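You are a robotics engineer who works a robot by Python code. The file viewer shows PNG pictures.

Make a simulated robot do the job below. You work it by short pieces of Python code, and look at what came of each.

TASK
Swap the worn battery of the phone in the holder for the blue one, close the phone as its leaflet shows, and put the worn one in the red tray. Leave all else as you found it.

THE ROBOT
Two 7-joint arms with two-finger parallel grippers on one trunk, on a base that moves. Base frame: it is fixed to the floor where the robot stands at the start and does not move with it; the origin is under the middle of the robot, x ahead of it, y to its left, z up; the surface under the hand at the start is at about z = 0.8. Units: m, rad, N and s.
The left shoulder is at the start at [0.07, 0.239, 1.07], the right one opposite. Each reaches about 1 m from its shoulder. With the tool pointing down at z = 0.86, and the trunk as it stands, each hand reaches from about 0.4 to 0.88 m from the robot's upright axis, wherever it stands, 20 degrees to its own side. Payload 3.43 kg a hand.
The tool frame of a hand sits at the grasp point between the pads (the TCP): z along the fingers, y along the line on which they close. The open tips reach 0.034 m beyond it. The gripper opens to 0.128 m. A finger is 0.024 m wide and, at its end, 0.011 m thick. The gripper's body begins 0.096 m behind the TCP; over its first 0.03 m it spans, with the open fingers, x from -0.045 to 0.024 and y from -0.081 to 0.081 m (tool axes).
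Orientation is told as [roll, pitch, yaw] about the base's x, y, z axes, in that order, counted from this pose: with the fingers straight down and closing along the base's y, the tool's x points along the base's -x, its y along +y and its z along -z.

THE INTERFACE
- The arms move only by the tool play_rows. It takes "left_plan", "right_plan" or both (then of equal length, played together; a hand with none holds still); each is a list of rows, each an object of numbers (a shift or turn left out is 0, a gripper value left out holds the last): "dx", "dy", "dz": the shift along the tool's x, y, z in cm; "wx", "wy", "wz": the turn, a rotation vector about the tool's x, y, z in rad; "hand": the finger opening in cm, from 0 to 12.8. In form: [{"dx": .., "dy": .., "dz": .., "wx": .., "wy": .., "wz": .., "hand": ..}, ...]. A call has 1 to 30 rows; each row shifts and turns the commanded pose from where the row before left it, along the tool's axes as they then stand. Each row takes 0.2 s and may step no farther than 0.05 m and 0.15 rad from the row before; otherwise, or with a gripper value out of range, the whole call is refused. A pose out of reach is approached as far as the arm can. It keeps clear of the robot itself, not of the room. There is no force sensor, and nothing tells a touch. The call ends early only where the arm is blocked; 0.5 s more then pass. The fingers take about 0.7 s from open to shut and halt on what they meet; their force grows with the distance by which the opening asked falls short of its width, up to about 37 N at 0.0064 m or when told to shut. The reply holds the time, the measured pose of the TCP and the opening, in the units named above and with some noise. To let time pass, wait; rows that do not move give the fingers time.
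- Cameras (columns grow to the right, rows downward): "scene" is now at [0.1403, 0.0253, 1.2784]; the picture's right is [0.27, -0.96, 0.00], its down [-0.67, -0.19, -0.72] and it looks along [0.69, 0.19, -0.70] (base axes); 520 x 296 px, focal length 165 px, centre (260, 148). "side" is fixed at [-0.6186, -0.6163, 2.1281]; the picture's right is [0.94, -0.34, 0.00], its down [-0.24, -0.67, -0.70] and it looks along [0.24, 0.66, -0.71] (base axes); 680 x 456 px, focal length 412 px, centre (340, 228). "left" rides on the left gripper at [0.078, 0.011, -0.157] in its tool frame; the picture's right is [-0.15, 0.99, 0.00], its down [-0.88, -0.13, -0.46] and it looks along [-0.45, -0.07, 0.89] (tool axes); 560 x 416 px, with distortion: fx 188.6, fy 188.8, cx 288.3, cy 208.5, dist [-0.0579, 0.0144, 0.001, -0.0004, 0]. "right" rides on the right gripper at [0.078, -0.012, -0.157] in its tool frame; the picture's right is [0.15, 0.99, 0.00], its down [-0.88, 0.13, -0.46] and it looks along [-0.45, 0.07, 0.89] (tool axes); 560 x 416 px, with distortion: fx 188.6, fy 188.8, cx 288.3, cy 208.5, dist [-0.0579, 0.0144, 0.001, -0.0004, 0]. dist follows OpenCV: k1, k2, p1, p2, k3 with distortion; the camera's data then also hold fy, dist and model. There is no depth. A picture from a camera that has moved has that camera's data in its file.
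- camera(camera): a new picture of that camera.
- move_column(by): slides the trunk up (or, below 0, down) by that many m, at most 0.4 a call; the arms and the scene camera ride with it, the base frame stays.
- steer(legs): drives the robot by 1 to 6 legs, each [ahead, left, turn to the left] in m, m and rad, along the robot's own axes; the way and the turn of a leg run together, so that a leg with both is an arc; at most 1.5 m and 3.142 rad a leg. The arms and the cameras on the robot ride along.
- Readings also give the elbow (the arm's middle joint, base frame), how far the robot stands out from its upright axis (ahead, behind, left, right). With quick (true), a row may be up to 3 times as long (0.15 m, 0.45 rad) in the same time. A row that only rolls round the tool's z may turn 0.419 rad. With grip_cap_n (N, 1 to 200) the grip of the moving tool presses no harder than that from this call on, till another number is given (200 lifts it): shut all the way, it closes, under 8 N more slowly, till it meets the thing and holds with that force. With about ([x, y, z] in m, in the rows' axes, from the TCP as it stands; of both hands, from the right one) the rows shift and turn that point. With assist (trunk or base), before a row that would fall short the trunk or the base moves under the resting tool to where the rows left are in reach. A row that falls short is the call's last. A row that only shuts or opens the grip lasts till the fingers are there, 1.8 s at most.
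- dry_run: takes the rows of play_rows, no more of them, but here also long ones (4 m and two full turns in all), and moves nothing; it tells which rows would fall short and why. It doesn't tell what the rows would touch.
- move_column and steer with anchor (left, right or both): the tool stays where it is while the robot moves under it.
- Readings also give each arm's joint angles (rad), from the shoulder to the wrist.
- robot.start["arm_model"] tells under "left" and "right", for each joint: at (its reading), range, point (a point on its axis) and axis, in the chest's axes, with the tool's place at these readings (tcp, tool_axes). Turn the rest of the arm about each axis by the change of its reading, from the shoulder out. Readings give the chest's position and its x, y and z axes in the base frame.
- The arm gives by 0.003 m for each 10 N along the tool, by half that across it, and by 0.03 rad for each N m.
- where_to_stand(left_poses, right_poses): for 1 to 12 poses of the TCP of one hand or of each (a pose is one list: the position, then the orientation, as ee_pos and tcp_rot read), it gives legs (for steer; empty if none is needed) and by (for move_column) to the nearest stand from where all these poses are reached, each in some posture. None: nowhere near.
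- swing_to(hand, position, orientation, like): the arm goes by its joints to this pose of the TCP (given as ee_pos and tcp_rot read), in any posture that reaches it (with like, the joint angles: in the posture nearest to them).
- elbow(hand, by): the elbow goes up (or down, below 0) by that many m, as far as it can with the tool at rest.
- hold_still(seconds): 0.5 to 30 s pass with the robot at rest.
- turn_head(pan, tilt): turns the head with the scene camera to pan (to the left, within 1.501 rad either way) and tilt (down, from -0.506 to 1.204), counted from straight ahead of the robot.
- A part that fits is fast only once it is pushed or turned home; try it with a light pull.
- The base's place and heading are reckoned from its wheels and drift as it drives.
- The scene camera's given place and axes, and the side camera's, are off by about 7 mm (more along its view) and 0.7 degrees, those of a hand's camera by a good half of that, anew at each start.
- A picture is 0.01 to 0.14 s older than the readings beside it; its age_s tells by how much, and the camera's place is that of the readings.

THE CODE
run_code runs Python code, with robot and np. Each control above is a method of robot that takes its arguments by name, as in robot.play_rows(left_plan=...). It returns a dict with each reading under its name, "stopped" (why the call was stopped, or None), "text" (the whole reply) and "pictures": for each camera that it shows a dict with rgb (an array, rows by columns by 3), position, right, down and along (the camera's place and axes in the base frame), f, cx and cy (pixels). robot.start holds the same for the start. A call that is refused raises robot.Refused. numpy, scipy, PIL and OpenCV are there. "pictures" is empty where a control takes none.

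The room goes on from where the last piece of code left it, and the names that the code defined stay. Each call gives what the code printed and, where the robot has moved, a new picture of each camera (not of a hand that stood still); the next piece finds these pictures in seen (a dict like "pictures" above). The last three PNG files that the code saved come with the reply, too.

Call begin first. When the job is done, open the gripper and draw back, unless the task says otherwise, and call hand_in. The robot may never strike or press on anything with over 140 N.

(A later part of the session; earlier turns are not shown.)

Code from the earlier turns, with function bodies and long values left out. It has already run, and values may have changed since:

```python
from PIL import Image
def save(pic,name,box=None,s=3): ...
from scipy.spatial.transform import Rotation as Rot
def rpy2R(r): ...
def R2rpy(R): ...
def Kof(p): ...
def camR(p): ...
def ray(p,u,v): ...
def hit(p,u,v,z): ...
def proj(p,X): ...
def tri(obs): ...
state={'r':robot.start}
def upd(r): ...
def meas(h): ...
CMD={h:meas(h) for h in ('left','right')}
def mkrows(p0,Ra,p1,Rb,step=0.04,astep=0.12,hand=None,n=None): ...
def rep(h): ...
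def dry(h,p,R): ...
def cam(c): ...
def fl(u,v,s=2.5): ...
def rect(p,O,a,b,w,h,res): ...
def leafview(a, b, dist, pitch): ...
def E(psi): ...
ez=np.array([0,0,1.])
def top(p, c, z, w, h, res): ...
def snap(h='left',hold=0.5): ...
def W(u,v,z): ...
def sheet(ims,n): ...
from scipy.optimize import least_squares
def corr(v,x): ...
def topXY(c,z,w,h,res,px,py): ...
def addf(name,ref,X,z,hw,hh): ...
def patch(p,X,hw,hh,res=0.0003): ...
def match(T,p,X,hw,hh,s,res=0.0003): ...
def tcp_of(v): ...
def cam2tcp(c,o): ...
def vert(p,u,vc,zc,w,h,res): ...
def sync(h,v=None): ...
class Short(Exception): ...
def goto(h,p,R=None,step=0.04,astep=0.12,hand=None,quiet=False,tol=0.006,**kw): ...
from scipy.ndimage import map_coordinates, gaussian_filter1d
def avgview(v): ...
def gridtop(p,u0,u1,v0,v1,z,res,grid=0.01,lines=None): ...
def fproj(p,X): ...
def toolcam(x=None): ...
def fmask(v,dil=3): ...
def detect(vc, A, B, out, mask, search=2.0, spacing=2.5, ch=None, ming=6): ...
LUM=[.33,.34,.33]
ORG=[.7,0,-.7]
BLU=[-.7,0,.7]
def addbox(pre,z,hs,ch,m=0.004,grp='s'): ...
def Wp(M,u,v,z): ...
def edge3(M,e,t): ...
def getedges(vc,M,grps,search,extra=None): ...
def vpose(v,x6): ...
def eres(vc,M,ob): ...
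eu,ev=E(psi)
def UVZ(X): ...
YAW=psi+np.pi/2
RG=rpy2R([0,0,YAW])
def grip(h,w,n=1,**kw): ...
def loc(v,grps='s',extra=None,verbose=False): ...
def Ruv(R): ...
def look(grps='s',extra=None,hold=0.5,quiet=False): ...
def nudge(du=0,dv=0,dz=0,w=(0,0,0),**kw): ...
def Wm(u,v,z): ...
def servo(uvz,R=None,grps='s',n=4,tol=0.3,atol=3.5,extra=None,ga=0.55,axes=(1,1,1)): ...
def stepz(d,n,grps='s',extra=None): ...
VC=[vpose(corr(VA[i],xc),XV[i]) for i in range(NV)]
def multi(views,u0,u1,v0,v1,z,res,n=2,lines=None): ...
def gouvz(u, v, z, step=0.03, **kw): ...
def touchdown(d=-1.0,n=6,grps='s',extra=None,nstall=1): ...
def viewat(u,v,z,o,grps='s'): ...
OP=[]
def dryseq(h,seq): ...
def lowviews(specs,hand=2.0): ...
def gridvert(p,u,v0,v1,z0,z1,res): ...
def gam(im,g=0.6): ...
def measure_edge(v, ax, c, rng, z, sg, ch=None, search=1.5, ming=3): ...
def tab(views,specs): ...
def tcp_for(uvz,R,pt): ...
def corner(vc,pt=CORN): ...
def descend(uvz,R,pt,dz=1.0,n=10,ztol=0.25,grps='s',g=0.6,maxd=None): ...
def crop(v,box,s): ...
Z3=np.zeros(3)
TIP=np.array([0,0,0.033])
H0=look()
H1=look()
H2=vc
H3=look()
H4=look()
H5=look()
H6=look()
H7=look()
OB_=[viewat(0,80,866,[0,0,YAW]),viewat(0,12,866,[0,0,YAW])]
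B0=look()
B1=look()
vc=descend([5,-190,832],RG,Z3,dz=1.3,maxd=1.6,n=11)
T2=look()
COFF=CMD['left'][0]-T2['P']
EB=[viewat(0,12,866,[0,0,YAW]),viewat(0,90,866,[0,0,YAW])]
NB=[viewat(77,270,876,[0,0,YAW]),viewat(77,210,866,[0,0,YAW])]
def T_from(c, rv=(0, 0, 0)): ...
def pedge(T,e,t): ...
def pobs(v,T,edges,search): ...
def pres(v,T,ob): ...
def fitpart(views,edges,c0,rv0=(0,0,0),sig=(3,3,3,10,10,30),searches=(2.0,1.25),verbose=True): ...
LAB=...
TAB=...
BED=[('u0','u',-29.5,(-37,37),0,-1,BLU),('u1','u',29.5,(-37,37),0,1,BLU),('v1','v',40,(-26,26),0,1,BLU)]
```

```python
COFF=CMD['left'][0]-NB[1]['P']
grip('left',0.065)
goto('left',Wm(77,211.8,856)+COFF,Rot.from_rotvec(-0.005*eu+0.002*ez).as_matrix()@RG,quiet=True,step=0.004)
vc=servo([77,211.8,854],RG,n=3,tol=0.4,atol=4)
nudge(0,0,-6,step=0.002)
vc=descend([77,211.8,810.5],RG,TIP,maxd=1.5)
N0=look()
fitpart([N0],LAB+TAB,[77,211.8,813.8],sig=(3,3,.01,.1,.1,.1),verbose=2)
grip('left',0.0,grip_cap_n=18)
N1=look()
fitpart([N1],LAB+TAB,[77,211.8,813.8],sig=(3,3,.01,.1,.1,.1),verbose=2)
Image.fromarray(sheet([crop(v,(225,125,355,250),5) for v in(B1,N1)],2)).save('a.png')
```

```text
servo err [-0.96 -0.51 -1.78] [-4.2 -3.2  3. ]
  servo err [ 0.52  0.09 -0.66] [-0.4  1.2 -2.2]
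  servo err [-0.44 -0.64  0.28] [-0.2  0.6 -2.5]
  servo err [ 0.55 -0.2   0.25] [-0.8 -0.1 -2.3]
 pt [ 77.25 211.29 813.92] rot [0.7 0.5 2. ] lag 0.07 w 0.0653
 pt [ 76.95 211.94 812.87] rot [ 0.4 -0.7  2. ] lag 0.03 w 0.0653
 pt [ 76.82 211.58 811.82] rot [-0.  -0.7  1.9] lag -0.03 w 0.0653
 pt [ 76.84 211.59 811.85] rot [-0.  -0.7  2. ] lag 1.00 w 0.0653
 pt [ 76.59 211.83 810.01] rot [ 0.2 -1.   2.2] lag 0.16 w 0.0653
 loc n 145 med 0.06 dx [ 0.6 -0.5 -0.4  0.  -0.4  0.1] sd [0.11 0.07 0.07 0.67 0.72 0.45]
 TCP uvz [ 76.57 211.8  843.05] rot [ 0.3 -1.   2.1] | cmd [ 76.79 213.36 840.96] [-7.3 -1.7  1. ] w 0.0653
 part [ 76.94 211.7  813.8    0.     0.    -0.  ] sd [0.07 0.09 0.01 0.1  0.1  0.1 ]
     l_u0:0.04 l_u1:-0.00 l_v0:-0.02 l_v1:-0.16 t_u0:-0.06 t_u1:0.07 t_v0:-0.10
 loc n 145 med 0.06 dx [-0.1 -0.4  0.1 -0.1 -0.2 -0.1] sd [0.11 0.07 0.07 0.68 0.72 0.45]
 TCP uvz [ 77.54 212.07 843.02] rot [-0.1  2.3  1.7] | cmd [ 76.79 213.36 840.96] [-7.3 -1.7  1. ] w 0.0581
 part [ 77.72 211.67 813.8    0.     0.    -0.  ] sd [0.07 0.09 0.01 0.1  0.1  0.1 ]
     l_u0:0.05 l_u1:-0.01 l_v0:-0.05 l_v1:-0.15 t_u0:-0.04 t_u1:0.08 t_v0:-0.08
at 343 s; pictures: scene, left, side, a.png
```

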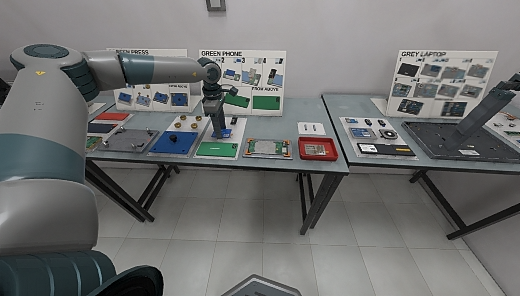

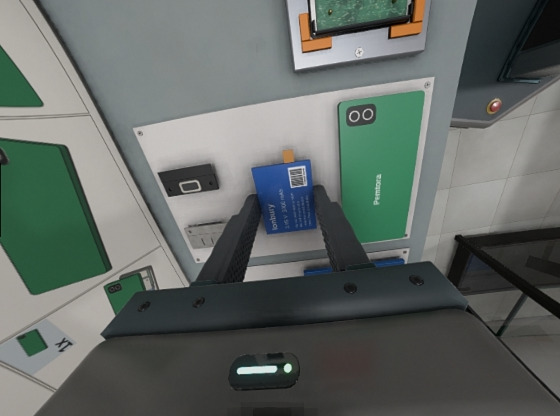

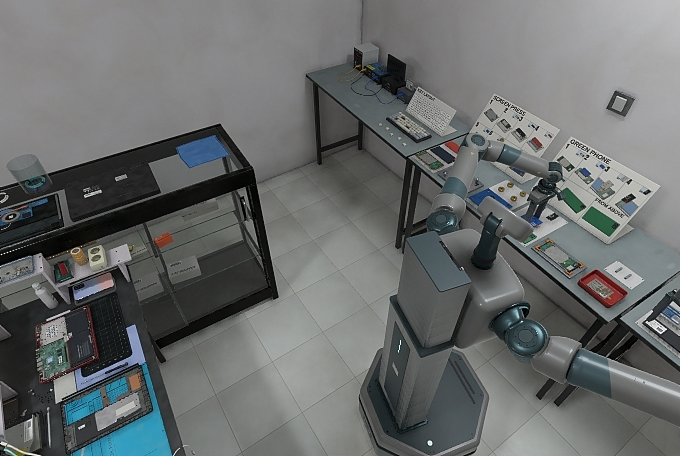

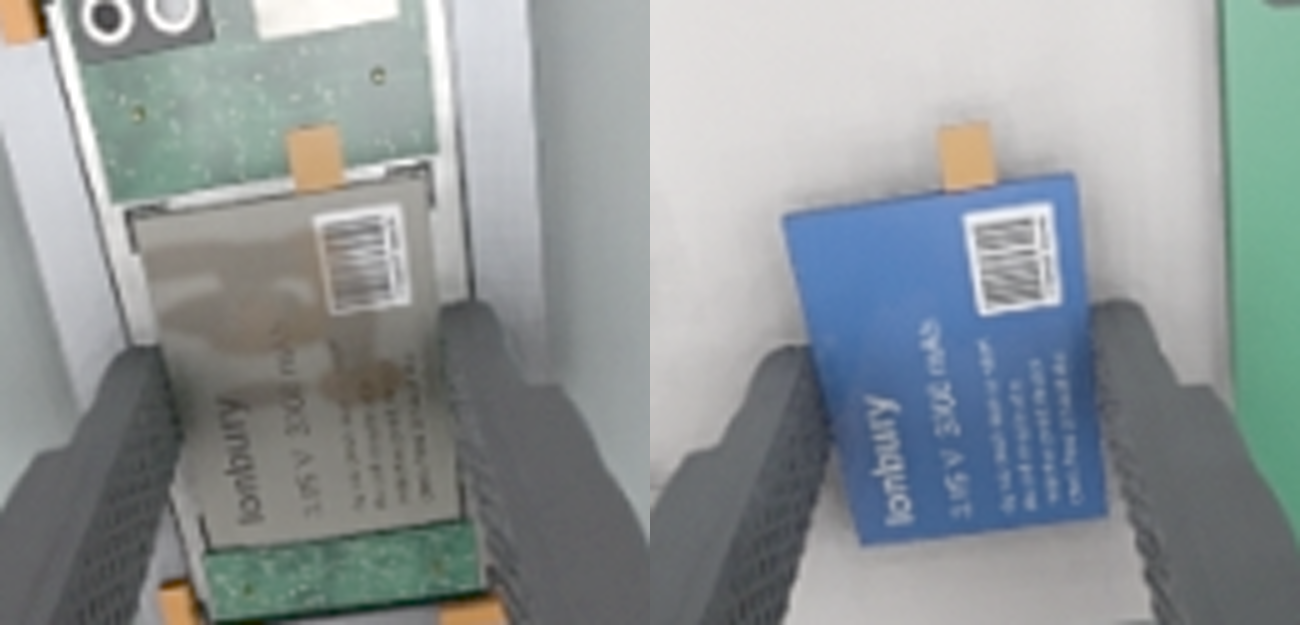

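```python
grip('left',0.064)
vc=servo([77.3,211.8,844.2],RG,n=4,tol=0.3,atol=4)
grip('left',0.0,grip_cap_n=18)
N1=look()
xb=fitpart([N1],LAB+TAB,[77.5,211.8,813.8],sig=(3,3,.01,.1,.1,.1),verbose=2)
```

```text
servo err [ 0.38 -0.56  1.06] [-2.3  4.1 -2.2]
  servo err [ 0.45 -0.09 -0.07] [-2.1  4.  -1.6]
  servo err [-0.8  -0.06 -0.12] [ 6.8 -5.1 -1.2]
  servo err [0.54 0.72 0.86] [-1.9  1.4 -1.6]
  servo err [-0.25  0.06 -0.22] [-2.1  1.8 -1.5]
 loc n 144 med 0.05 dx [-0.  -0.4  0.1 -0.  -0.1 -0.3] sd [0.11 0.07 0.07 0.68 0.71 0.45]
 TCP uvz [ 77.29 212.04 844.49] rot [ 2.2 -1.3  1.4] | cmd [ 77.27 213.36 842.43] [-6.  -0.1 -0.2] w 0.0583
 part [ 77.59 212.09 813.8    0.     0.    -0.  ] sd [0.07 0.09 0.01 0.1  0.1  0.1 ]
     l_u0:0.04 l_u1:-0.01 l_v0:-0.03 l_v1:-0.10 t_u0:-0.06 t_u1:0.05 t_v0:-0.06
at 351 s; pictures: scene, side
```

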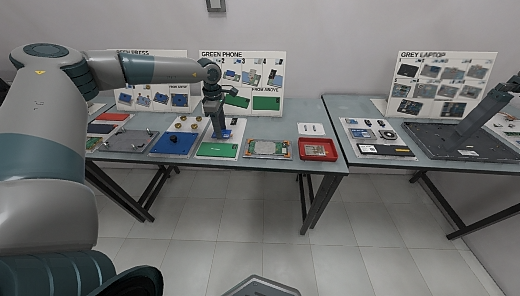

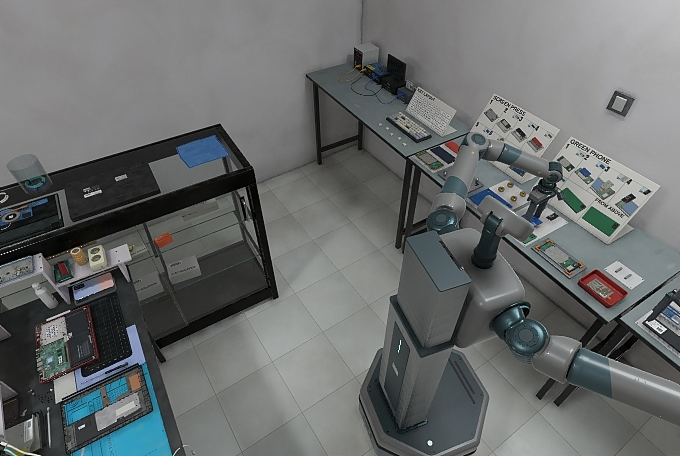

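```python
BT=np.stack([eu,ev,ez],1)
def mkhold(vc,x):
    T=T_from(x[:3],x[3:]);return (vc['R'].T@(T[0]-vc['P']),vc['R'].T@T[1])
def held(vc,Hh):
    return np.r_[UVZ(vc['P']+vc['R']@Hh[0])*1000,Rot.from_matrix(BT.T@vc['R']@Hh[1]).as_rotvec()*1000]
def pnudge(Hh,d,w=(0,0,0),**kw):
    # shift the held part by d (mm) and turn it about its own centre by w (mrad)
    wv=BT@np.array(w,float)/1000;r=CMD['left'][1]@Hh[0];c=-np.cross(wv,r)@BT*1000
    nudge(*(np.array(d)+c),w=w,**kw)
def pservo(Hh,tgt,n=6,tol=0.2,ztol=0.6,atol=3.0,g=0.7,ga=0.5,grps='s'):
    for i in range(n+1):
        vc=look(grps,quiet=True);x=held(vc,Hh);e=np.array(tgt,float)-x
        print('  err',e[:3].round(2),e[3:].round(1),'w',vc['w'])
        if (abs(e[:2]).max()<tol and abs(e[2])<ztol and abs(e[3:5]).max()<atol+1.5 and abs(e[5])<atol) or i==n: break
        pnudge(Hh,g*e[:3]*(abs(e[:3])>[.1,.1,.3]),ga*e[3:]*(abs(e[3:])>2.2))
    return vc
xb=fitpart([N1],LAB+TAB+BED[:2],[77.5,212.1,813.8,][:3],sig=(3,3,.01,.1,.1,20),verbose=2)
HB=mkhold(N1,xb)
nudge(0,0,6,step=0.002)
nudge(0,0,34,step=0.01)
N2=look();x=held(N2,HB);print(x.round(2))
fitpart([N2],LAB+TAB,x[:3],x[3:],sig=(3,3,.01,.1,.1,.1))
COFF=CMD['left'][0]-N2['P']
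gouvz(0,12,885,step=0.02)
gouvz(0,12,859,step=0.006)
BSEAT=np.array([0.05,11.9,818.35,0,0,0])
vc=pservo(HB,BSEAT+[0,0,8,0,0,0],n=3,tol=0.4)
nudge(0,0,-4.5,step=0.0015)
vc=pservo(HB,BSEAT+[0,0,3.2,0,0,0],n=6)
x=held(vc,HB);print(x.round(2))
fitpart([vc],LAB+TAB+BED[:2],x[:3],x[3:],sig=(3,3,.01,.1,.1,20),verbose=2)
Image.fromarray(sheet([crop(v,(235,135,345,250),6) for v in(B1,vc)],2)).save('a.png')
```

```text
part [ 77.41 212.17 813.8    0.     0.     5.25] sd [0.09 0.1  0.01 0.1  0.1  2.79]
     l_u0:0.10 l_u1:-0.05 l_v0:-0.03 l_v1:-0.12 t_u0:-0.13 t_u1:0.11 t_v0:-0.09 u0:0.25 u1:0.35
 loc n 146 med 0.07 dx [ 0.1  0.2 -0.4  0.2 -0.2 -0.6] sd [0.13 0.1  0.1  0.72 0.72 0.5 ]
 TCP uvz [ 77.7  211.27 884.88] rot [ 2.6 -0.7  1.9] | cmd [ 77.27 213.36 882.43] [-6.  -0.1 -0.2] w 0.0583
[ 77.8  211.41 854.19   0.47   0.52   5.75]
 part [ 77.82 211.41 854.19   0.47   0.52   5.75] sd [0.07 0.09 0.01 0.1  0.1  0.1 ]
  err [-0.07 -1.7  -1.18] [ 4.2  0.8 -5.6] w 0.0583
  err [ 0.3  -0.83 -0.26] [ 2.6 -1.4  0.5] w 0.0583
  err [ 0.45  0.15 -0.32] [ 2.5 -1.3  0.6] w 0.0583
  err [ 0.45  0.11 -0.32] [ 2.6 -1.7  0.5] w 0.0583
  err [ 0.12 -0.13  0.09] [ 3.  -1.6  1. ] w 0.0583
[ -0.07  12.03 821.46  -3.01   1.59  -0.99]
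 part [ -0.03  12.   821.46  -3.01   1.59  -2.58] sd [0.08 0.1  0.01 0.1  0.1  2.46]
     l_u0:0.09 l_u1:-0.05 l_v0:-0.01 l_v1:-0.12 t_u0:-0.12 t_u1:0.01 t_v0:-0.21 u0:0.23 u1:0.26
at 364 s; pictures: scene, left, side, a.png
```

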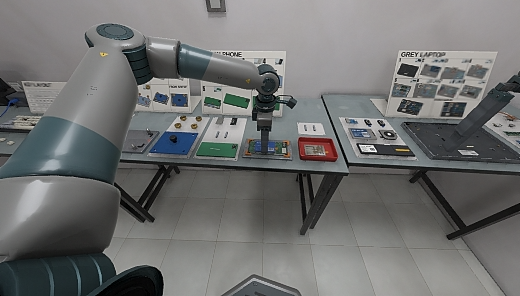

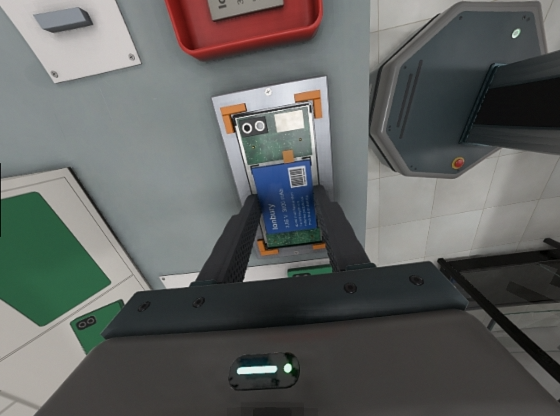

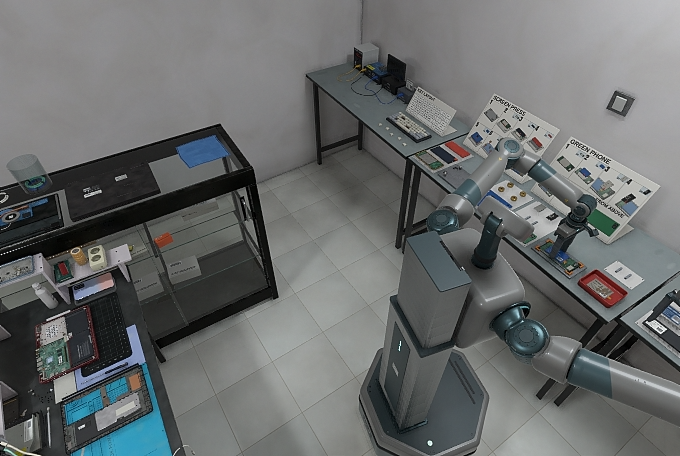

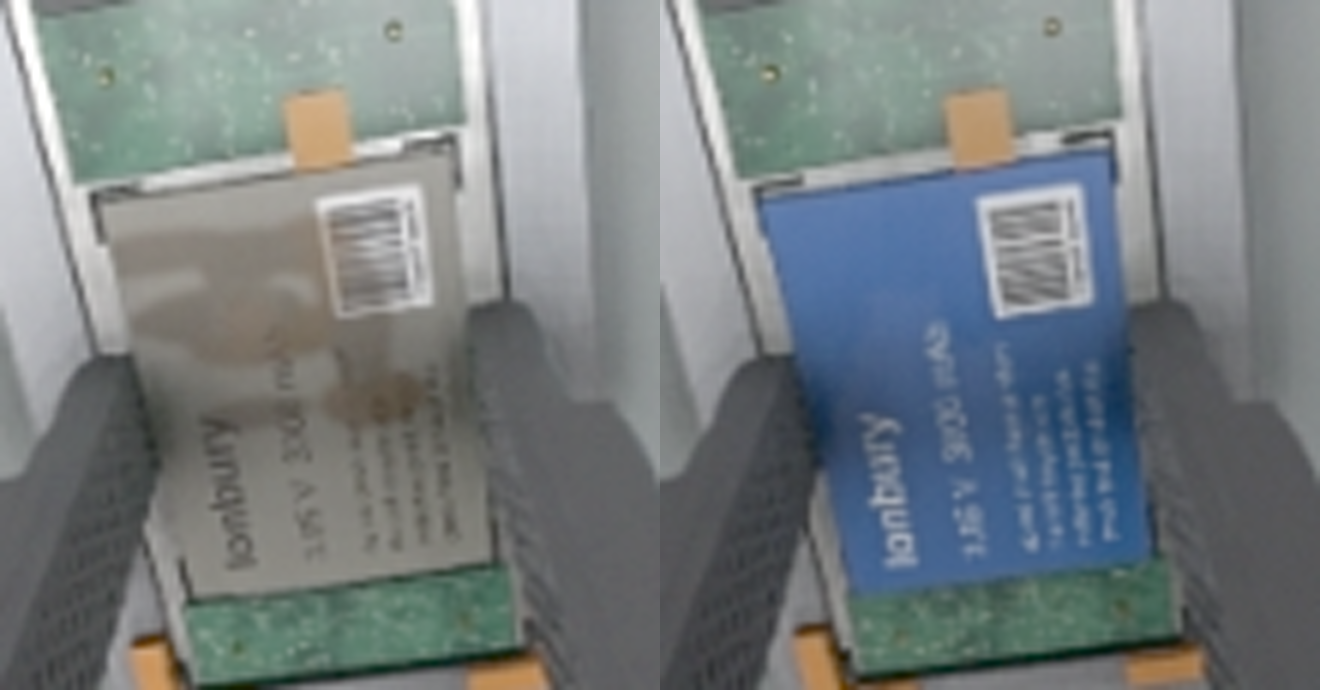

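```python
def pdesc(Hh,tgt,dz=0.8,n=8,maxd=2.0,g=0.6,d0=None,grps='s',chk=None):
    vc=look(grps,quiet=True)
    if d0 is None: d0=vc['P'][2]*1000-CMD['left'][0][2]*1000
    for i in range(n):
        e=np.array(tgt,float)-held(vc,Hh)
        pnudge(Hh,[g*e[0]*(abs(e[0])>0.15),g*e[1]*(abs(e[1])>0.15),-dz])
        vc=look(grps,quiet=True);d=vc['P'][2]*1000-CMD['left'][0][2]*1000-d0
        x=held(vc,Hh)-tgt
        s=''
        if chk is not None:
            h=held(vc,Hh);y=fitpart([vc],chk,h[:3],h[3:],sig=(3,3,.01,.1,.1,.1),verbose=False);s='slip '+str((y-h)[:2].round(2))
        print(' off',x[:3].round(2),x[3:].round(1),'lag %.2f'%d,'w',vc['w'],s)
        if d>maxd: break
    state['d0']=d0
    return vc
vc=pdesc(HB,BSEAT,chk=LAB+TAB)
Image.fromarray(sheet([crop(v,(235,135,345,250),6) for v in(B1,vc)],2)).save('a.png')
```

```text
off [-0.31 -0.18  2.07] [-0.2  2.  -1. ] lag -0.29 w 0.0583 slip [ 0.04 -0.01]
 off [-0.01 -0.    1.33] [-0.5  1.6 -1. ] lag -0.22 w 0.0583 slip [ 0.04 -0.  ]
 off [-0.39  0.08  0.33] [-1.3  1.4  0.1] lag -0.43 w 0.0583 slip [ 0.04 -0.  ]
 off [-0.15  0.08 -0.14] [-0.6  0.6 -0.5] lag -0.10 w 0.0583 slip [ 0.02 -0.  ]
 off [-0.17  0.09 -0.12] [-0.7  0.3 -0.4] lag 0.72 w 0.0583 slip [ 0.04 -0.  ]
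 off [-0.15  0.08 -0.14] [-0.6  0.6 -0.5] lag 1.50 w 0.0583 slip [ 0.02 -0.  ]
 off [-0.14  0.09 -0.14] [-0.7  0.6 -0.4] lag 2.30 w 0.0583 slip [0.02 0.  ]
at 371 s; pictures: scene, left, side, a.png
```

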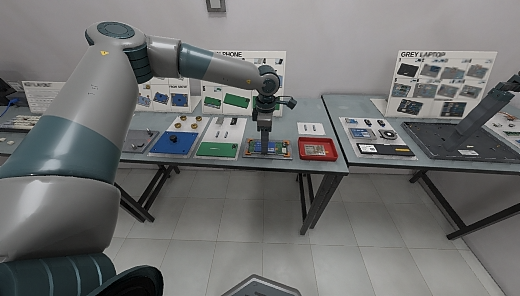

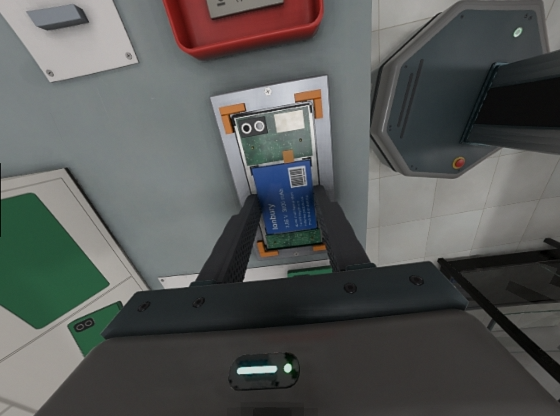

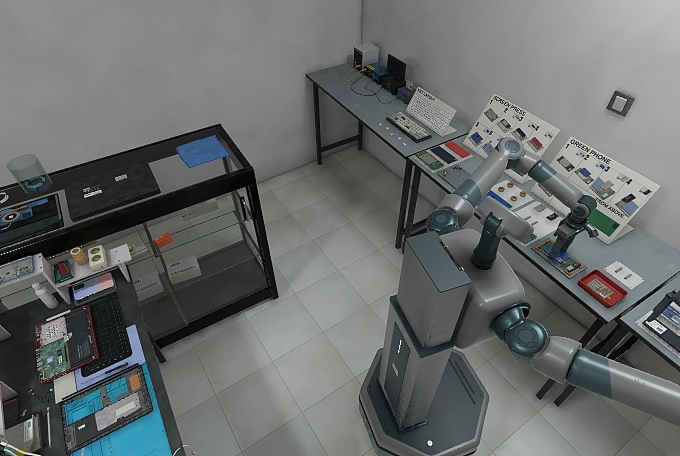

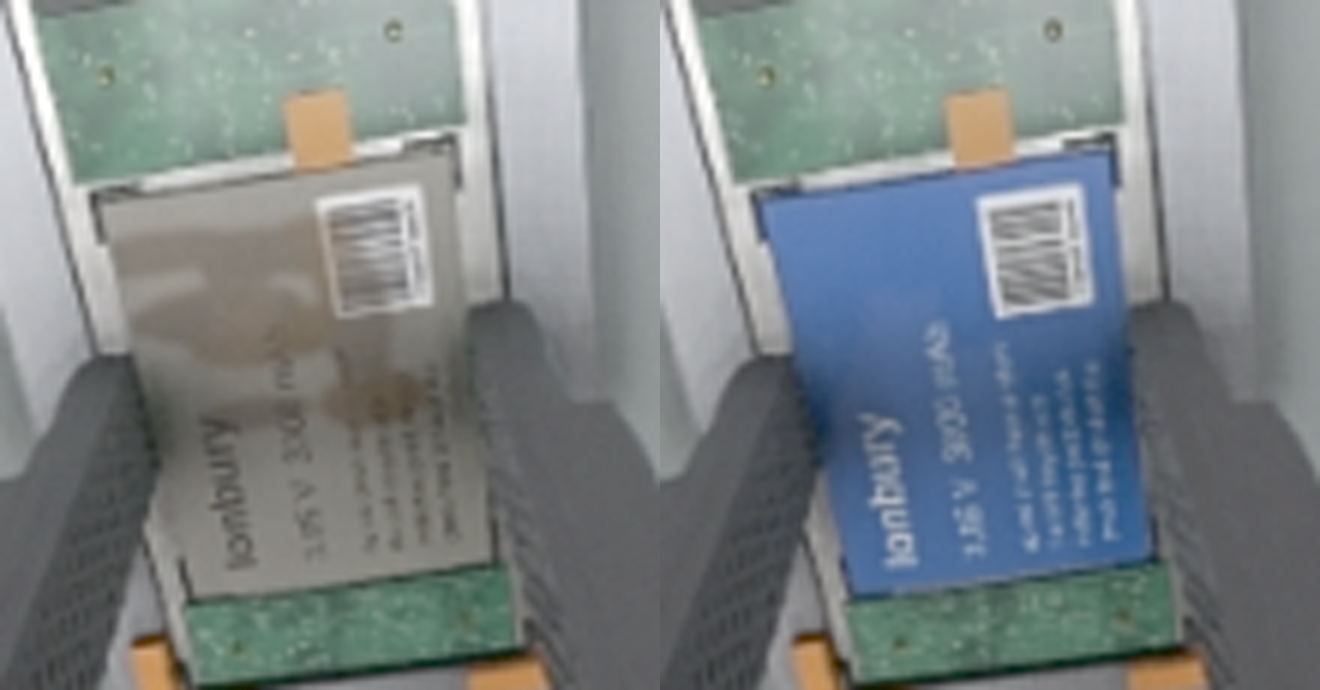

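```python
def zsteps(Hh,tgt,ds,chk=None):
    for dz in ds:
        nudge(0,0,dz);vc=look(quiet=True);d=vc['P'][2]*1000-CMD['left'][0][2]*1000-state['d0'];x=held(vc,Hh)-tgt;s=''
        if chk is not None:
            h=held(vc,Hh);y=fitpart([vc],chk,h[:3],h[3:],sig=(3,3,.01,.1,.1,.1),verbose=False);s='slip '+str((y-h)[:2].round(2))
        print(' off',x[:3].round(2),x[3:].round(1),'lag %.2f'%d,'w',vc['w'],s)
    return vc
vc=zsteps(HB,BSEAT,[-0.8,-0.7,2,1.6,0.5,0.5,0.4],LAB+TAB)
```

```text
off [-0.14  0.08 -0.15] [-0.6  0.6 -0.5] lag 3.10 w 0.0583 slip [ 0.02 -0.  ]
 off [-0.15  0.08 -0.15] [-0.7  0.6 -0.4] lag 3.79 w 0.0583 slip [ 0.03 -0.01]
 off [-0.13  0.08 -0.17] [-0.6  0.7 -0.5] lag 1.78 w 0.0583 slip [ 0.02 -0.  ]
 off [-0.13  0.08 -0.09] [-0.8  1.5 -0.4] lag 0.26 w 0.0583 slip [ 0.02 -0.  ]
 off [-0.13  0.08 -0.07] [-0.9  1.6 -0.4] lag -0.23 w 0.0583 slip [ 0.02 -0.  ]
 off [-0.13  0.09 -0.07] [-0.9  1.6 -0.4] lag -0.72 w 0.0583 slip [ 0.02 -0.01]
 off [-0.13  0.08 -0.09] [-0.9  1.6 -0.4] lag -1.14 w 0.0583 slip [ 0.01 -0.01]
at 377 s; pictures: scene, side
```

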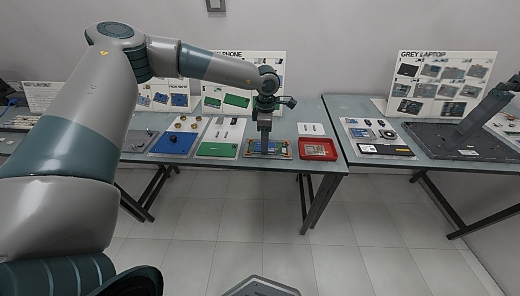

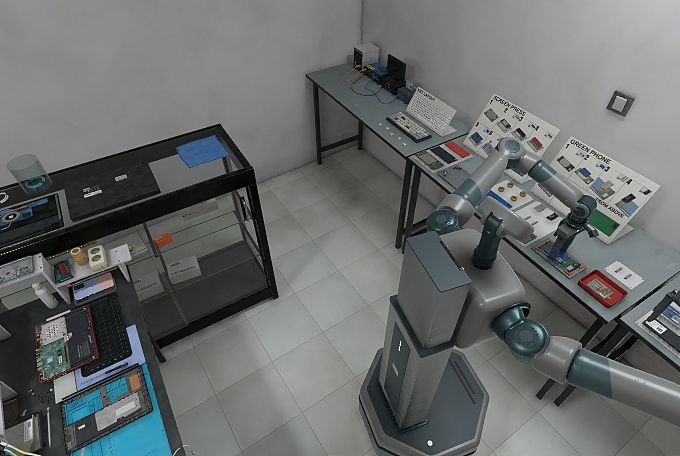

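```python
vc=zsteps(HB,BSEAT,[-3.8,2.4],LAB+TAB)
grip('left',0.066)
N5=look()
nudge(0,0,8,step=0.003)
nudge(0,0,10,step=0.005)
N6=look();COFF=CMD['left'][0]-N6['P']
N7=viewat(0,80,866,[0,0,YAW])
fitpart([N5,N6,N7],LAB+TAB,BSEAT[:3],sig=(3,3,3,.1,.1,.1),verbose=2)
Image.fromarray(multi([OB_[0],N7],-0.05,0.05,-0.09,0.09,0.8183,0.00014,n=1)).save('a.png')
```

```text
off [-0.13  0.08 -0.06] [-0.9  1.6 -0.3] lag 2.68 w 0.0583 slip [ 0.01 -0.  ]
 off [-0.12  0.08 -0.09] [-0.9  1.6 -0.4] lag 0.26 w 0.0583 slip [ 0.02 -0.01]
 loc n 62 med 0.05 dx [ 0.4 -0.4 -0.  -0.   0.1  0.2] sd [0.1  0.08 0.15 0.72 0.65 0.67]
 TCP uvz [  0.61  12.01 849.16] rot [ 3.1  0.4 -4.4] | cmd [  0.62  12.4  847.5 ] [-1.3 -0.1 -3. ] w 0.0661
 loc n 65 med 0.06 dx [ 0.7  0.6  0.3  0.1 -0.1  0.5] sd [0.12 0.09 0.17 0.72 0.66 0.67]
 TCP uvz [ -0.11  12.15 866.37] rot [ 3.   0.6 -4.1] | cmd [  0.62  12.4  865.5 ] [-1.3 -0.1 -3. ] w 0.0661
 loc n 75 med 0.05 dx [-0.3 -0.2  0.3 -0.1 -0.  -0.8] sd [0.09 0.1  0.15 0.72 0.74 0.5 ]
 TCP uvz [ -0.08  79.48 866.69] rot [ 5.4  1.6 -3.7] | cmd [  0.73  80.25 865.13] [0. 0. 0.] w 0.128
 part [ -0.11  12.   818.39   0.     0.    -0.  ] sd [0.04 0.05 0.24 0.1  0.1  0.1 ]
     l_u0:0.15 l_u1:0.05 l_v0:-0.02 l_v1:-0.08 t_u0:-0.14 t_u1:0.07 t_v0:-0.12
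     l_u0:0.04 l_u1:-0.10 l_v0:-0.03 l_v1:-0.15 t_u0:-0.09 t_u1:0.08 t_v0:-0.06
     l_u0:0.19 l_u1:0.05 l_v0:-0.01 l_v1:-0.06 t_u0:-0.08 t_u1:0.14 t_v0:-0.07
at 384 s; pictures: scene, left, side, a.png
```

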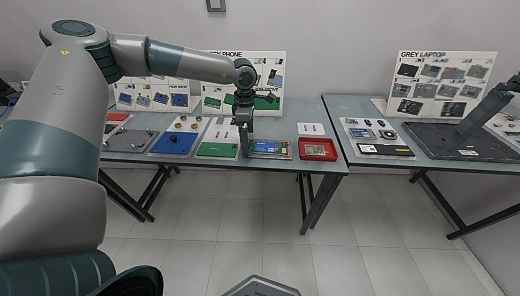

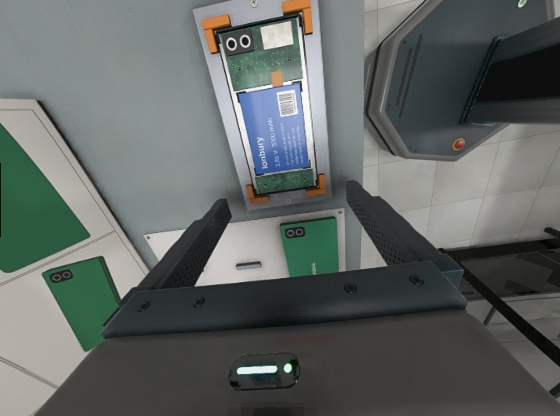

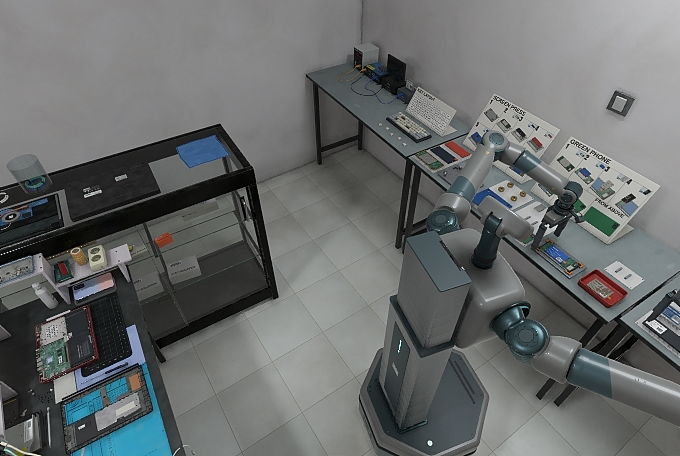

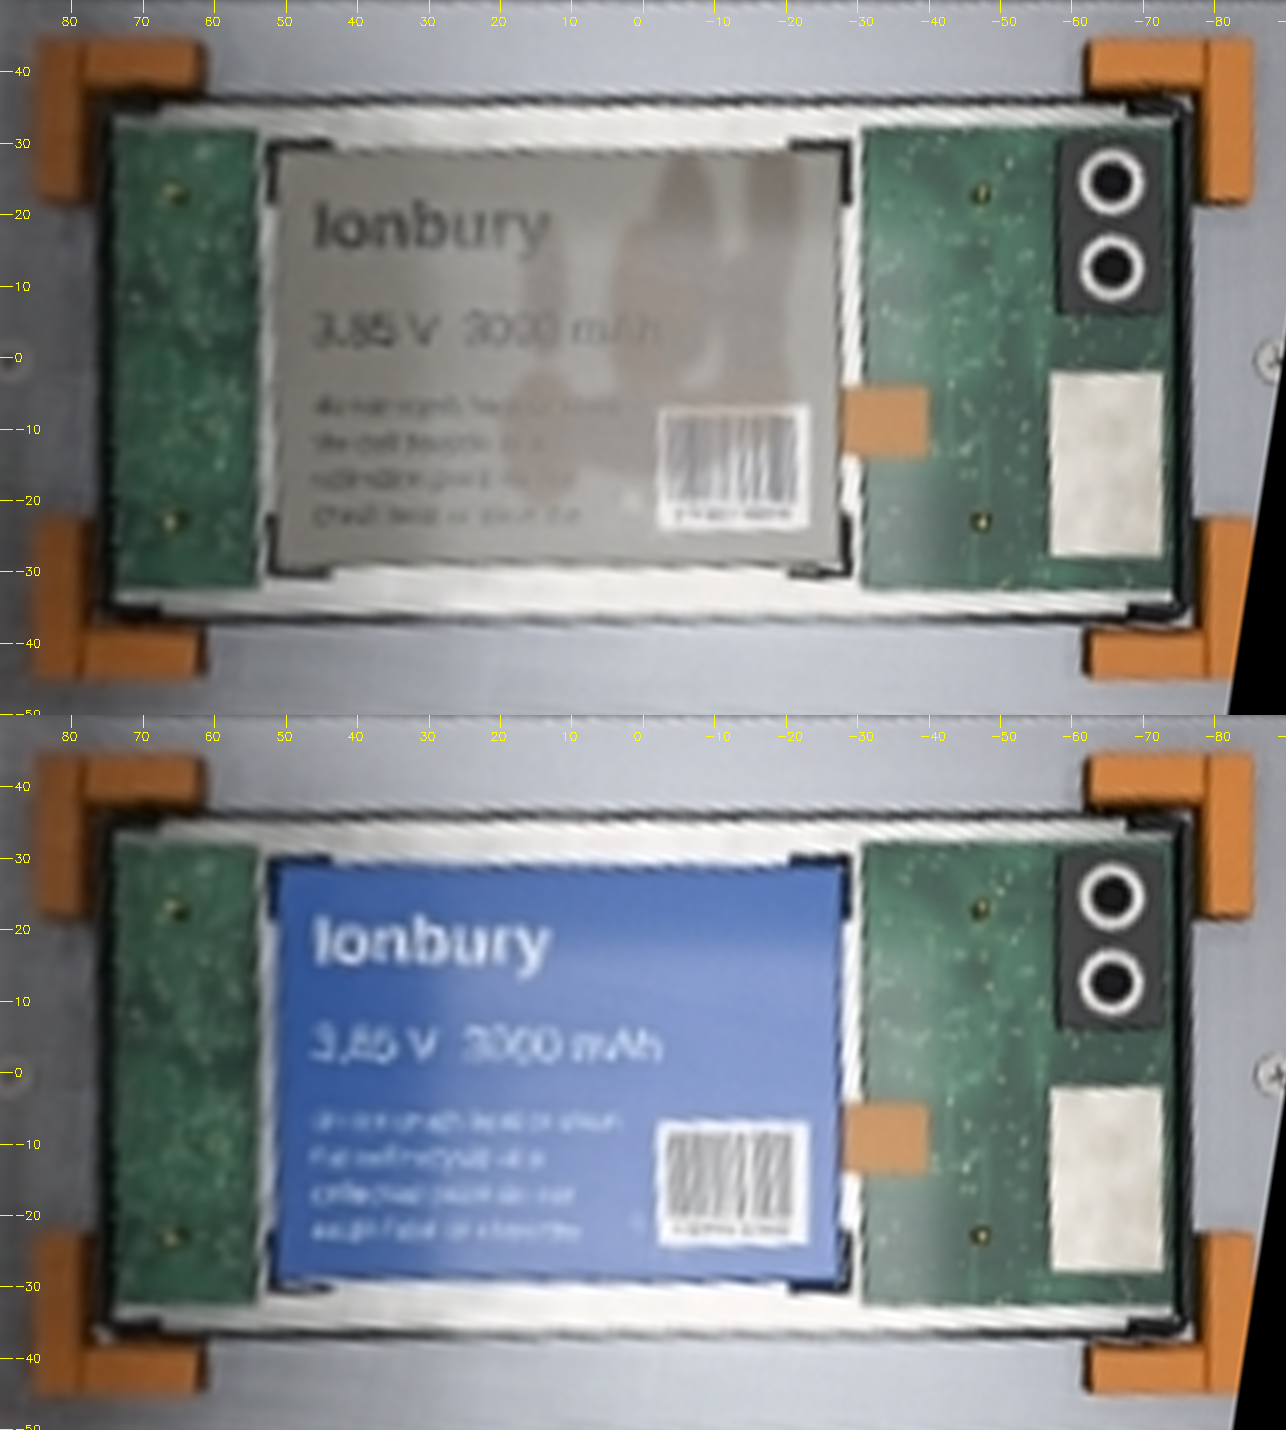

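```python
from scipy.ndimage import gaussian_filter
from scipy.optimize import minimize
def ppatch(v,x,reg,res=0.25):
    T=T_from(x[:3],x[3:]);us=np.arange(reg[0],reg[1]+1e-6,res);vs=np.arange(reg[2],reg[3]+1e-6,res)
    G=T[0]+(us[:,None,None]*T[1][:,0]+vs[None,:,None]*T[1][:,1])/1000
    uv=fproj(v,G.reshape(-1,3))
    if 'bp' not in v:
        g=np.log(v['rgb'].astype(float).mean(2)+15);v['bp']=gaussian_filter(g,0.6)-gaussian_filter(g,2.5)
    return map_coordinates(v['bp'],[uv[:,1],uv[:,0]],order=3,prefilter=False).reshape(len(us),len(vs))
def track(ref,xr,v,x0,regs,each=True):
    Ts=[ppatch(ref,xr,r,0.4) for r in regs];Ts=[(t-t.mean())/t.std() for t in Ts]
    def sc(d,idx):
        x=np.array(x0,float);x[:2]+=d;s=0
        for i in idx:
            p=ppatch(v,x,regs[i],0.4);s+=((p-p.mean())/p.std()*Ts[i]).mean()
        return -s/len(idx)
    out=[]
    for idx in [range(len(regs))]+([[i] for i in range(len(regs))] if each else []):
        o=minimize(sc,[0,0] if not out else out[0][0],args=(idx,),method='Nelder-Mead',options=dict(xatol=0.01,fatol=1e-5,initial_simplex=np.array([[0,0],[.5,0],[0,.5]])+(0 if not out else out[0][0])))
        out.append((o.x,-o.fun))
    print('  track',' | '.join('%s %.2f'%(d.round(2),s) for d,s in out))
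    x=np.array(x0,float);x[:2]+=out[0][0];return x
HSEAT=np.array([0,-43.5,819.35,0,0,0.])
HH1=mkhold(H1,HSEAT)
SHR=[(-15,15,5,20),(19.5,26.5,-7.5,-0.5),(-26.5,-19.5,-7.5,-0.5)]
for v in (H0,H2,H3,H4,H5): track(H1,HSEAT,v,held(v,HH1) if v is not H0 else HSEAT,SHR)
xr=held(H5,HH1);print(xr)
for v in (H5,H6,H7): track(H2,held(H2,HH1),v,xr,SHR)
```

```text
track [-0.01 -0.33] 0.95 | [-0.11 -0.24] 0.99 | [-0.27 -0.28] 0.96 | [ 0.59 -0.34] 0.94
  track [ 0.02 -0.09] 0.98 | [-0.   -0.17] 0.99 | [ 0.02 -0.09] 0.99 | [ 0.07 -0.07] 0.97
  track [-0.12  0.11] 0.94 | [0.02 0.03] 0.99 | [-0.78  0.37] 0.95 | [ 0.23 -0.11] 0.98
  track [ 0.01 -0.51] 0.92 | [0.03 0.24] 0.94 | [-0.04 -0.65] 0.93 | [ 0.06 -0.54] 0.92
  track [ 0.01 -0.49] 0.91 | [0.03 0.26] 0.95 | [-0.05 -0.62] 0.92 | [ 0.1  -0.55] 0.90
[174.9837 239.0676 812.6548  -0.1531  -4.0277  -1.3945]
  track [-0.01 -0.4 ] 0.93 | [0.03 0.29] 0.91 | [-0.09 -0.51] 0.95 | [ 0.03 -0.46] 0.97
  track [-0.02 -0.37] 0.91 | [-0.07  0.25] 0.91 | [-0.14 -0.45] 0.94 | [ 0.24 -0.45] 0.91
  track [-0.04 -0.35] 0.89 | [-0.11  0.23] 0.92 | [-0.18 -0.34] 0.93 | [ 0.34 -0.54] 0.89
at 384 s; pictures: none, as the robot has not moved
```

```python
nudge(0,0,15)
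goto('left',Wm(174.8,239.4,880)+COFF,RG,quiet=True,hand=6.5,step=0.03)
goto('left',Wm(174.8,239.4,856)+COFF,Rot.from_rotvec(-0.005*eu+0.002*ez).as_matrix()@RG,quiet=True,step=0.006)
vc=servo([174.8,239.4,854],H5['R'],n=3,tol=0.4,atol=4)
x=track(H2,held(H2,HH1),vc,xr,SHR);print(x)
nudge(0,0,-6,step=0.002)
vc=descend([174.75,239.4,843.2],H5['R'],Z3,maxd=1.8)
H8=look()
x=track(H2,held(H2,HH1),H8,xr,SHR);print(x)
Image.fromarray(sheet([crop(v,(235,160,345,240),6) for v in(H6,H8)],2)).save('a.png')
```

```text
servo err [-1.04  1.04 -3.38] [ 2.3 -1.8  0.8]
  servo err [-0.02  0.59 -0.34] [ 1.8 -1.6  1.2]
  servo err [-0.07  0.04 -0.27] [ 1.6 -1.9  1.3]
  track [-0.01 -0.42] 0.91 | [-0.03  0.18] 0.91 | [-0.09 -0.51] 0.94 | [ 0.13 -0.49] 0.90
[174.9775 238.6435 812.6548  -0.1531  -4.0277  -1.3945]
 pt [174.93 240.29 846.23] rot [-2.3  1.1 -1.3] lag -1.27 w 0.0649
 pt [175.23 239.43 846.01] rot [-1.8  1.9 -1. ] lag -0.49 w 0.0649
 pt [174.23 238.96 844.95] rot [-3.   1.2 -0.9] lag -0.56 w 0.0649
 pt [175.24 239.57 843.83] rot [-1.9  1.7 -1. ] lag -0.67 w 0.0649
 pt [175.23 239.51 843.83] rot [-1.9  1.7 -1. ] lag -0.05 w 0.0649
 pt [174.32 239.09 842.91] rot [-2.   1.3 -0.9] lag -0.34 w 0.0649
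 loc n 129 med 0.06 dx [ 0.2 -1.  -0.2 -0.  -0.6  0.4] sd [0.11 0.08 0.13 0.68 0.67 0.44]
 TCP uvz [174.31 239.13 842.9 ] rot [-1.3 -0.3 -3.5] | cmd [174.07 240.76 840.71] [-3.8 -0.   2. ] w 0.0649
  track [-0.01 -0.32] 0.91 | [-0.03  0.22] 0.90 | [-0.1  -0.42] 0.95 | [ 0.15 -0.37] 0.90
[174.9774 238.7463 812.6548  -0.1531  -4.0277  -1.3945]
at 401 s; pictures: scene, left, side, a.png
```

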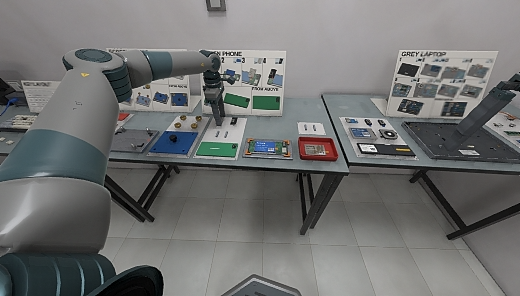

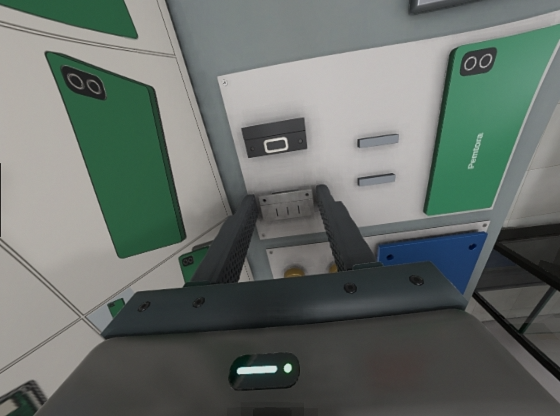

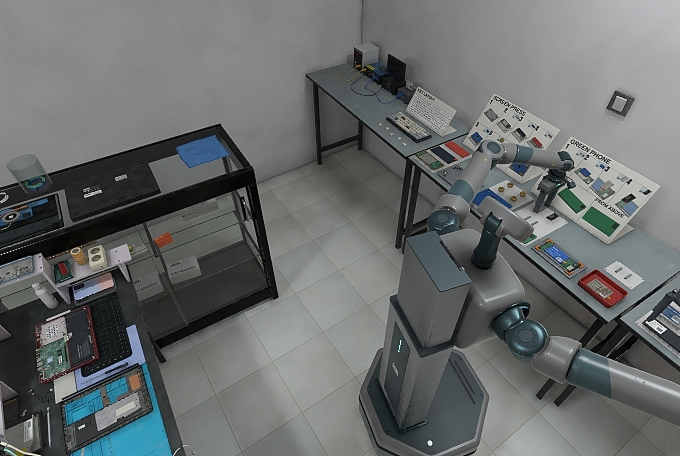

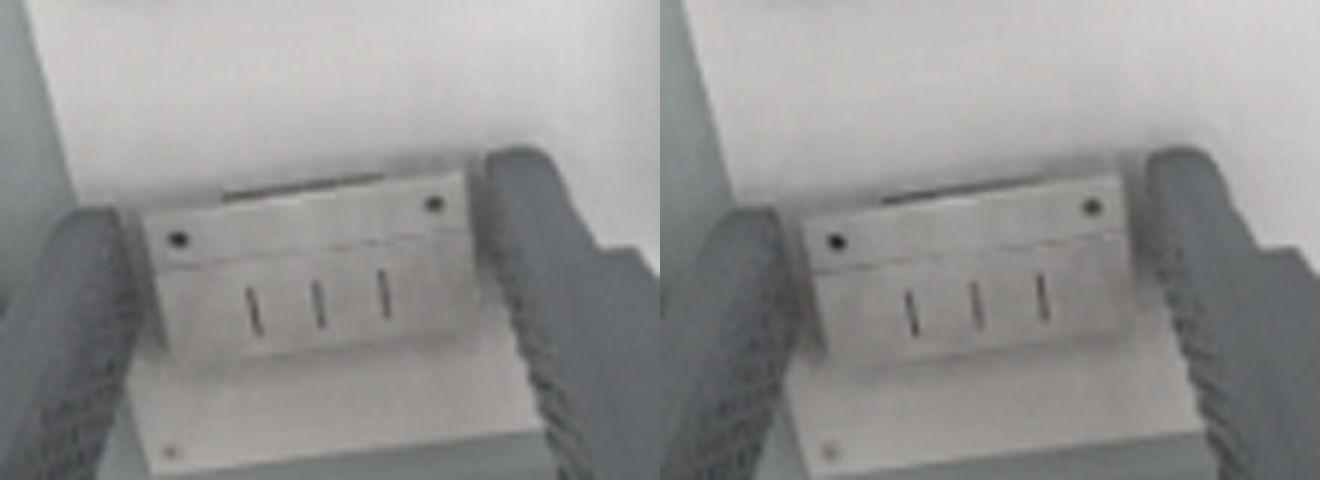

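```python
vc=servo([174.8,239.4,843.35],H5['R'],n=5,tol=0.3,atol=4)
grip('left',0.0,grip_cap_n=18)
H9=look()
xr0=xr.copy();xr0[3:5]=0
x=track(H5,xr0,H9,xr0,SHR)
x[5]=Ruv(H9['R'])[2]+1.2
print(x);HH=mkhold(H9,x)
print('in hand old',HH1[0]*1000,'new',HH[0]*1000)
nudge(0,0,6,step=0.002)
nudge(0,0,34,step=0.01)
H10=look();COFF=CMD['left'][0]-H10['P']
gouvz(0,-43.2,885,step=0.02)
H11=look()
track(H3,held(H3,HH1),H11,held(H11,HH),SHR)
Image.fromarray(sheet([crop(v,(235,160,345,240),6) for v in(H5,H9,H3,H11)],2)).save('a.png')
```

```text
servo err [0.49 0.27 0.41] [ 2.  -1.3  0.9]
  servo err [ 0.43 -0.27  0.6 ] [ 2.2 -2.1  1.3]
  servo err [-0.63 -0.02  0.45] [ 2.1 -1.5  1.3]
  servo err [ 0.23 -0.09 -0.4 ] [ 2.4 -1.9  1.5]
  servo err [ 0.26  0.26 -0.55] [-5.7 -2.7  0.8]
  servo err [0.22 0.22 0.02] [-5.  -2.9  1.3]
 loc n 128 med 0.08 dx [-0.  -0.1 -0.1  0.5 -0.6 -0.3] sd [0.11 0.08 0.13 0.7  0.68 0.44]
 TCP uvz [174.89 239.4  842.88] rot [-1.1 -1.5 -3.8] | cmd [174.73 240.89 841.15] [-3.2 -2.6  2. ] w 0.0576
  track [0.1  0.22] 0.99 | [0.14 0.06] 1.00 | [0.13 0.09] 1.00 | [-0.02  0.38] 1.00
[175.0826 239.2831 812.6548   0.       0.      -2.5658]
in hand old [ 0.3434 -0.1867 30.2868] new [ 0.0823 -0.1433 30.2209]
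 loc n 140 med 0.07 dx [-0.1 -0.7  0.4  0.2  0.   0.2] sd [0.13 0.1  0.15 0.7  0.69 0.49]
 TCP uvz [174.93 239.02 883.24] rot [-0.7 -1.3 -3.7] | cmd [174.73 240.89 881.15] [-3.2 -2.6  2. ] w 0.0576
 loc n 79 med 0.04 dx [ 0.4  0.4  0.1 -0.1 -0.4  0.6] sd [0.15 0.15 0.23 0.75 0.72 0.68]
 TCP uvz [  0.98 -42.36 885.07] rot [ 0.3 -1.3 -3.3] | cmd [ -0.2  -41.33 882.91] [-3.2 -2.6  2. ] w 0.0576
  track [-0.02 -0.22] 0.97 | [ 0.04 -0.02] 0.99 | [-0.19 -0.41] 0.93 | [-0.01 -0.17] 1.00
at 415 s; pictures: scene, left, side, a.png
```

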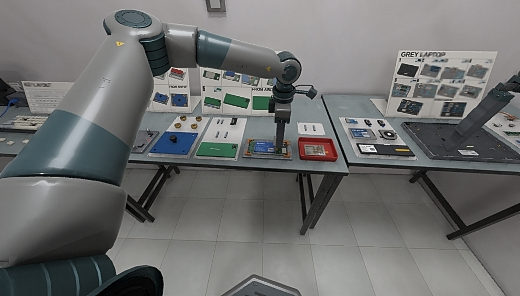

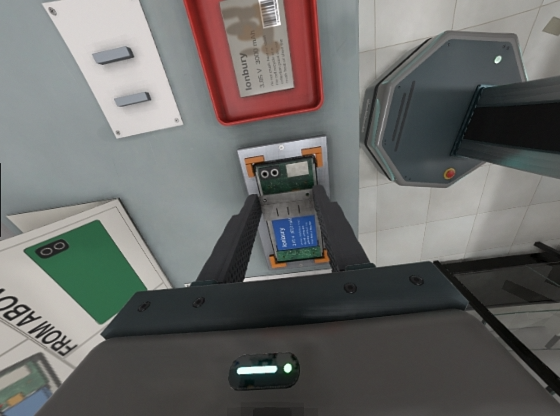

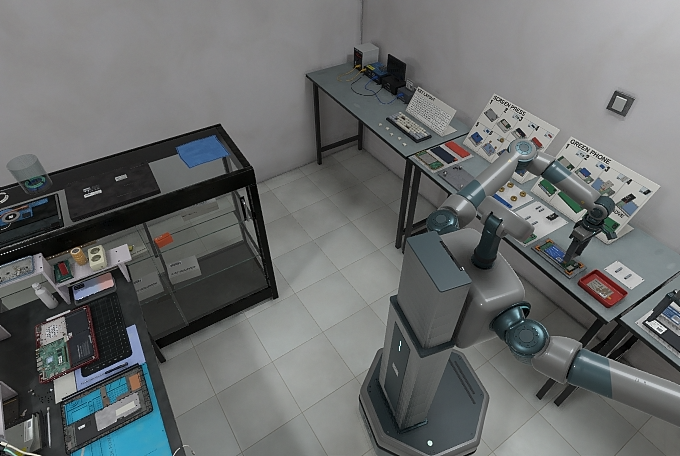

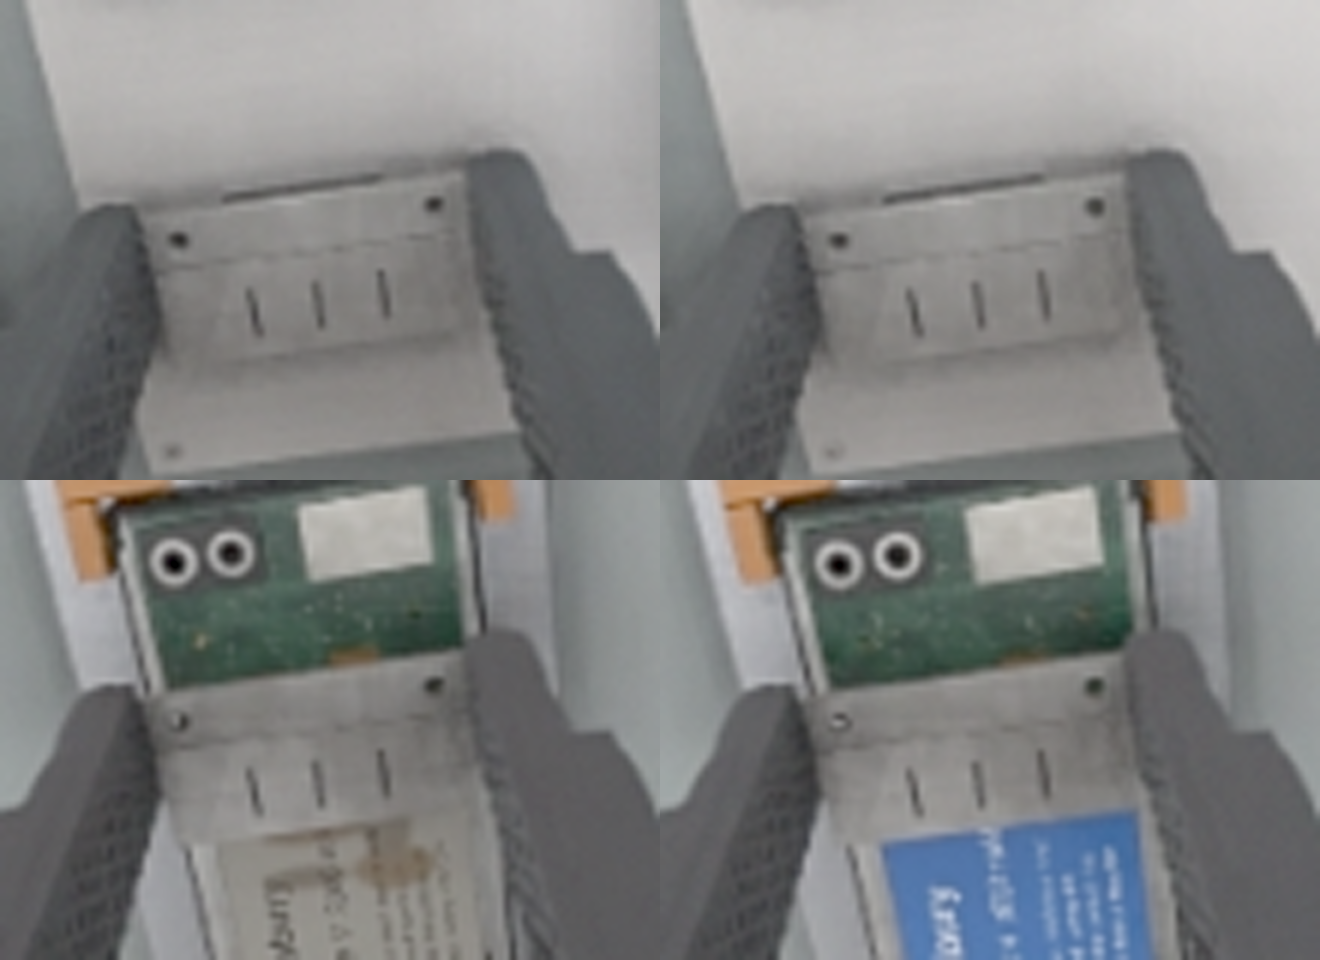

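```python
x=held(H11,HH);x[1]-=0.1;HH=mkhold(H11,x)
COFF=CMD['left'][0]-H11['P']
gouvz(0,-43.3,859,step=0.006)
vc=pservo(HH,HSEAT+[0,0,8,0,0,0],n=3,tol=0.4)
nudge(0,0,-4,step=0.0015)
vc=pservo(HH,HSEAT+[0,0,3.8,0,0,0],n=7)
H12=vc
track(H2,held(H2,HH1),H12,held(H12,HH),SHR)
Image.fromarray(sheet([crop(v,(235,160,345,240),6) for v in(H2,H12)],2)).save('a.png')
```

```text
err [ 0.94  0.09 -1.36] [-1.3 -0.2  3.1] w 0.0576
  err [ 0.29  0.12 -0.62] [-1.7 -0.7  2.5] w 0.0576
  err [ 0.06 -0.45 -0.14] [-3.  -1.8 -7.2] w 0.0576
  err [ 0.07 -0.42 -0.16] [-3.  -1.8 -7.2] w 0.0576
  err [ 0.1   0.31 -0.62] [-3.4 -1.4 -7. ] w 0.0576
  err [-0.2  -0.18  0.02] [-4.1 -1.3  1.7] w 0.0576
  err [ 0.05 -0.04  0.02] [ 2.7 -0.8  1.4] w 0.0576
  track [0.08 0.08] 0.99 | [0.06 0.12] 0.99 | [0.03 0.14] 1.00 | [0.13 0.01] 0.99
at 424 s; pictures: scene, left, side, a.png
```

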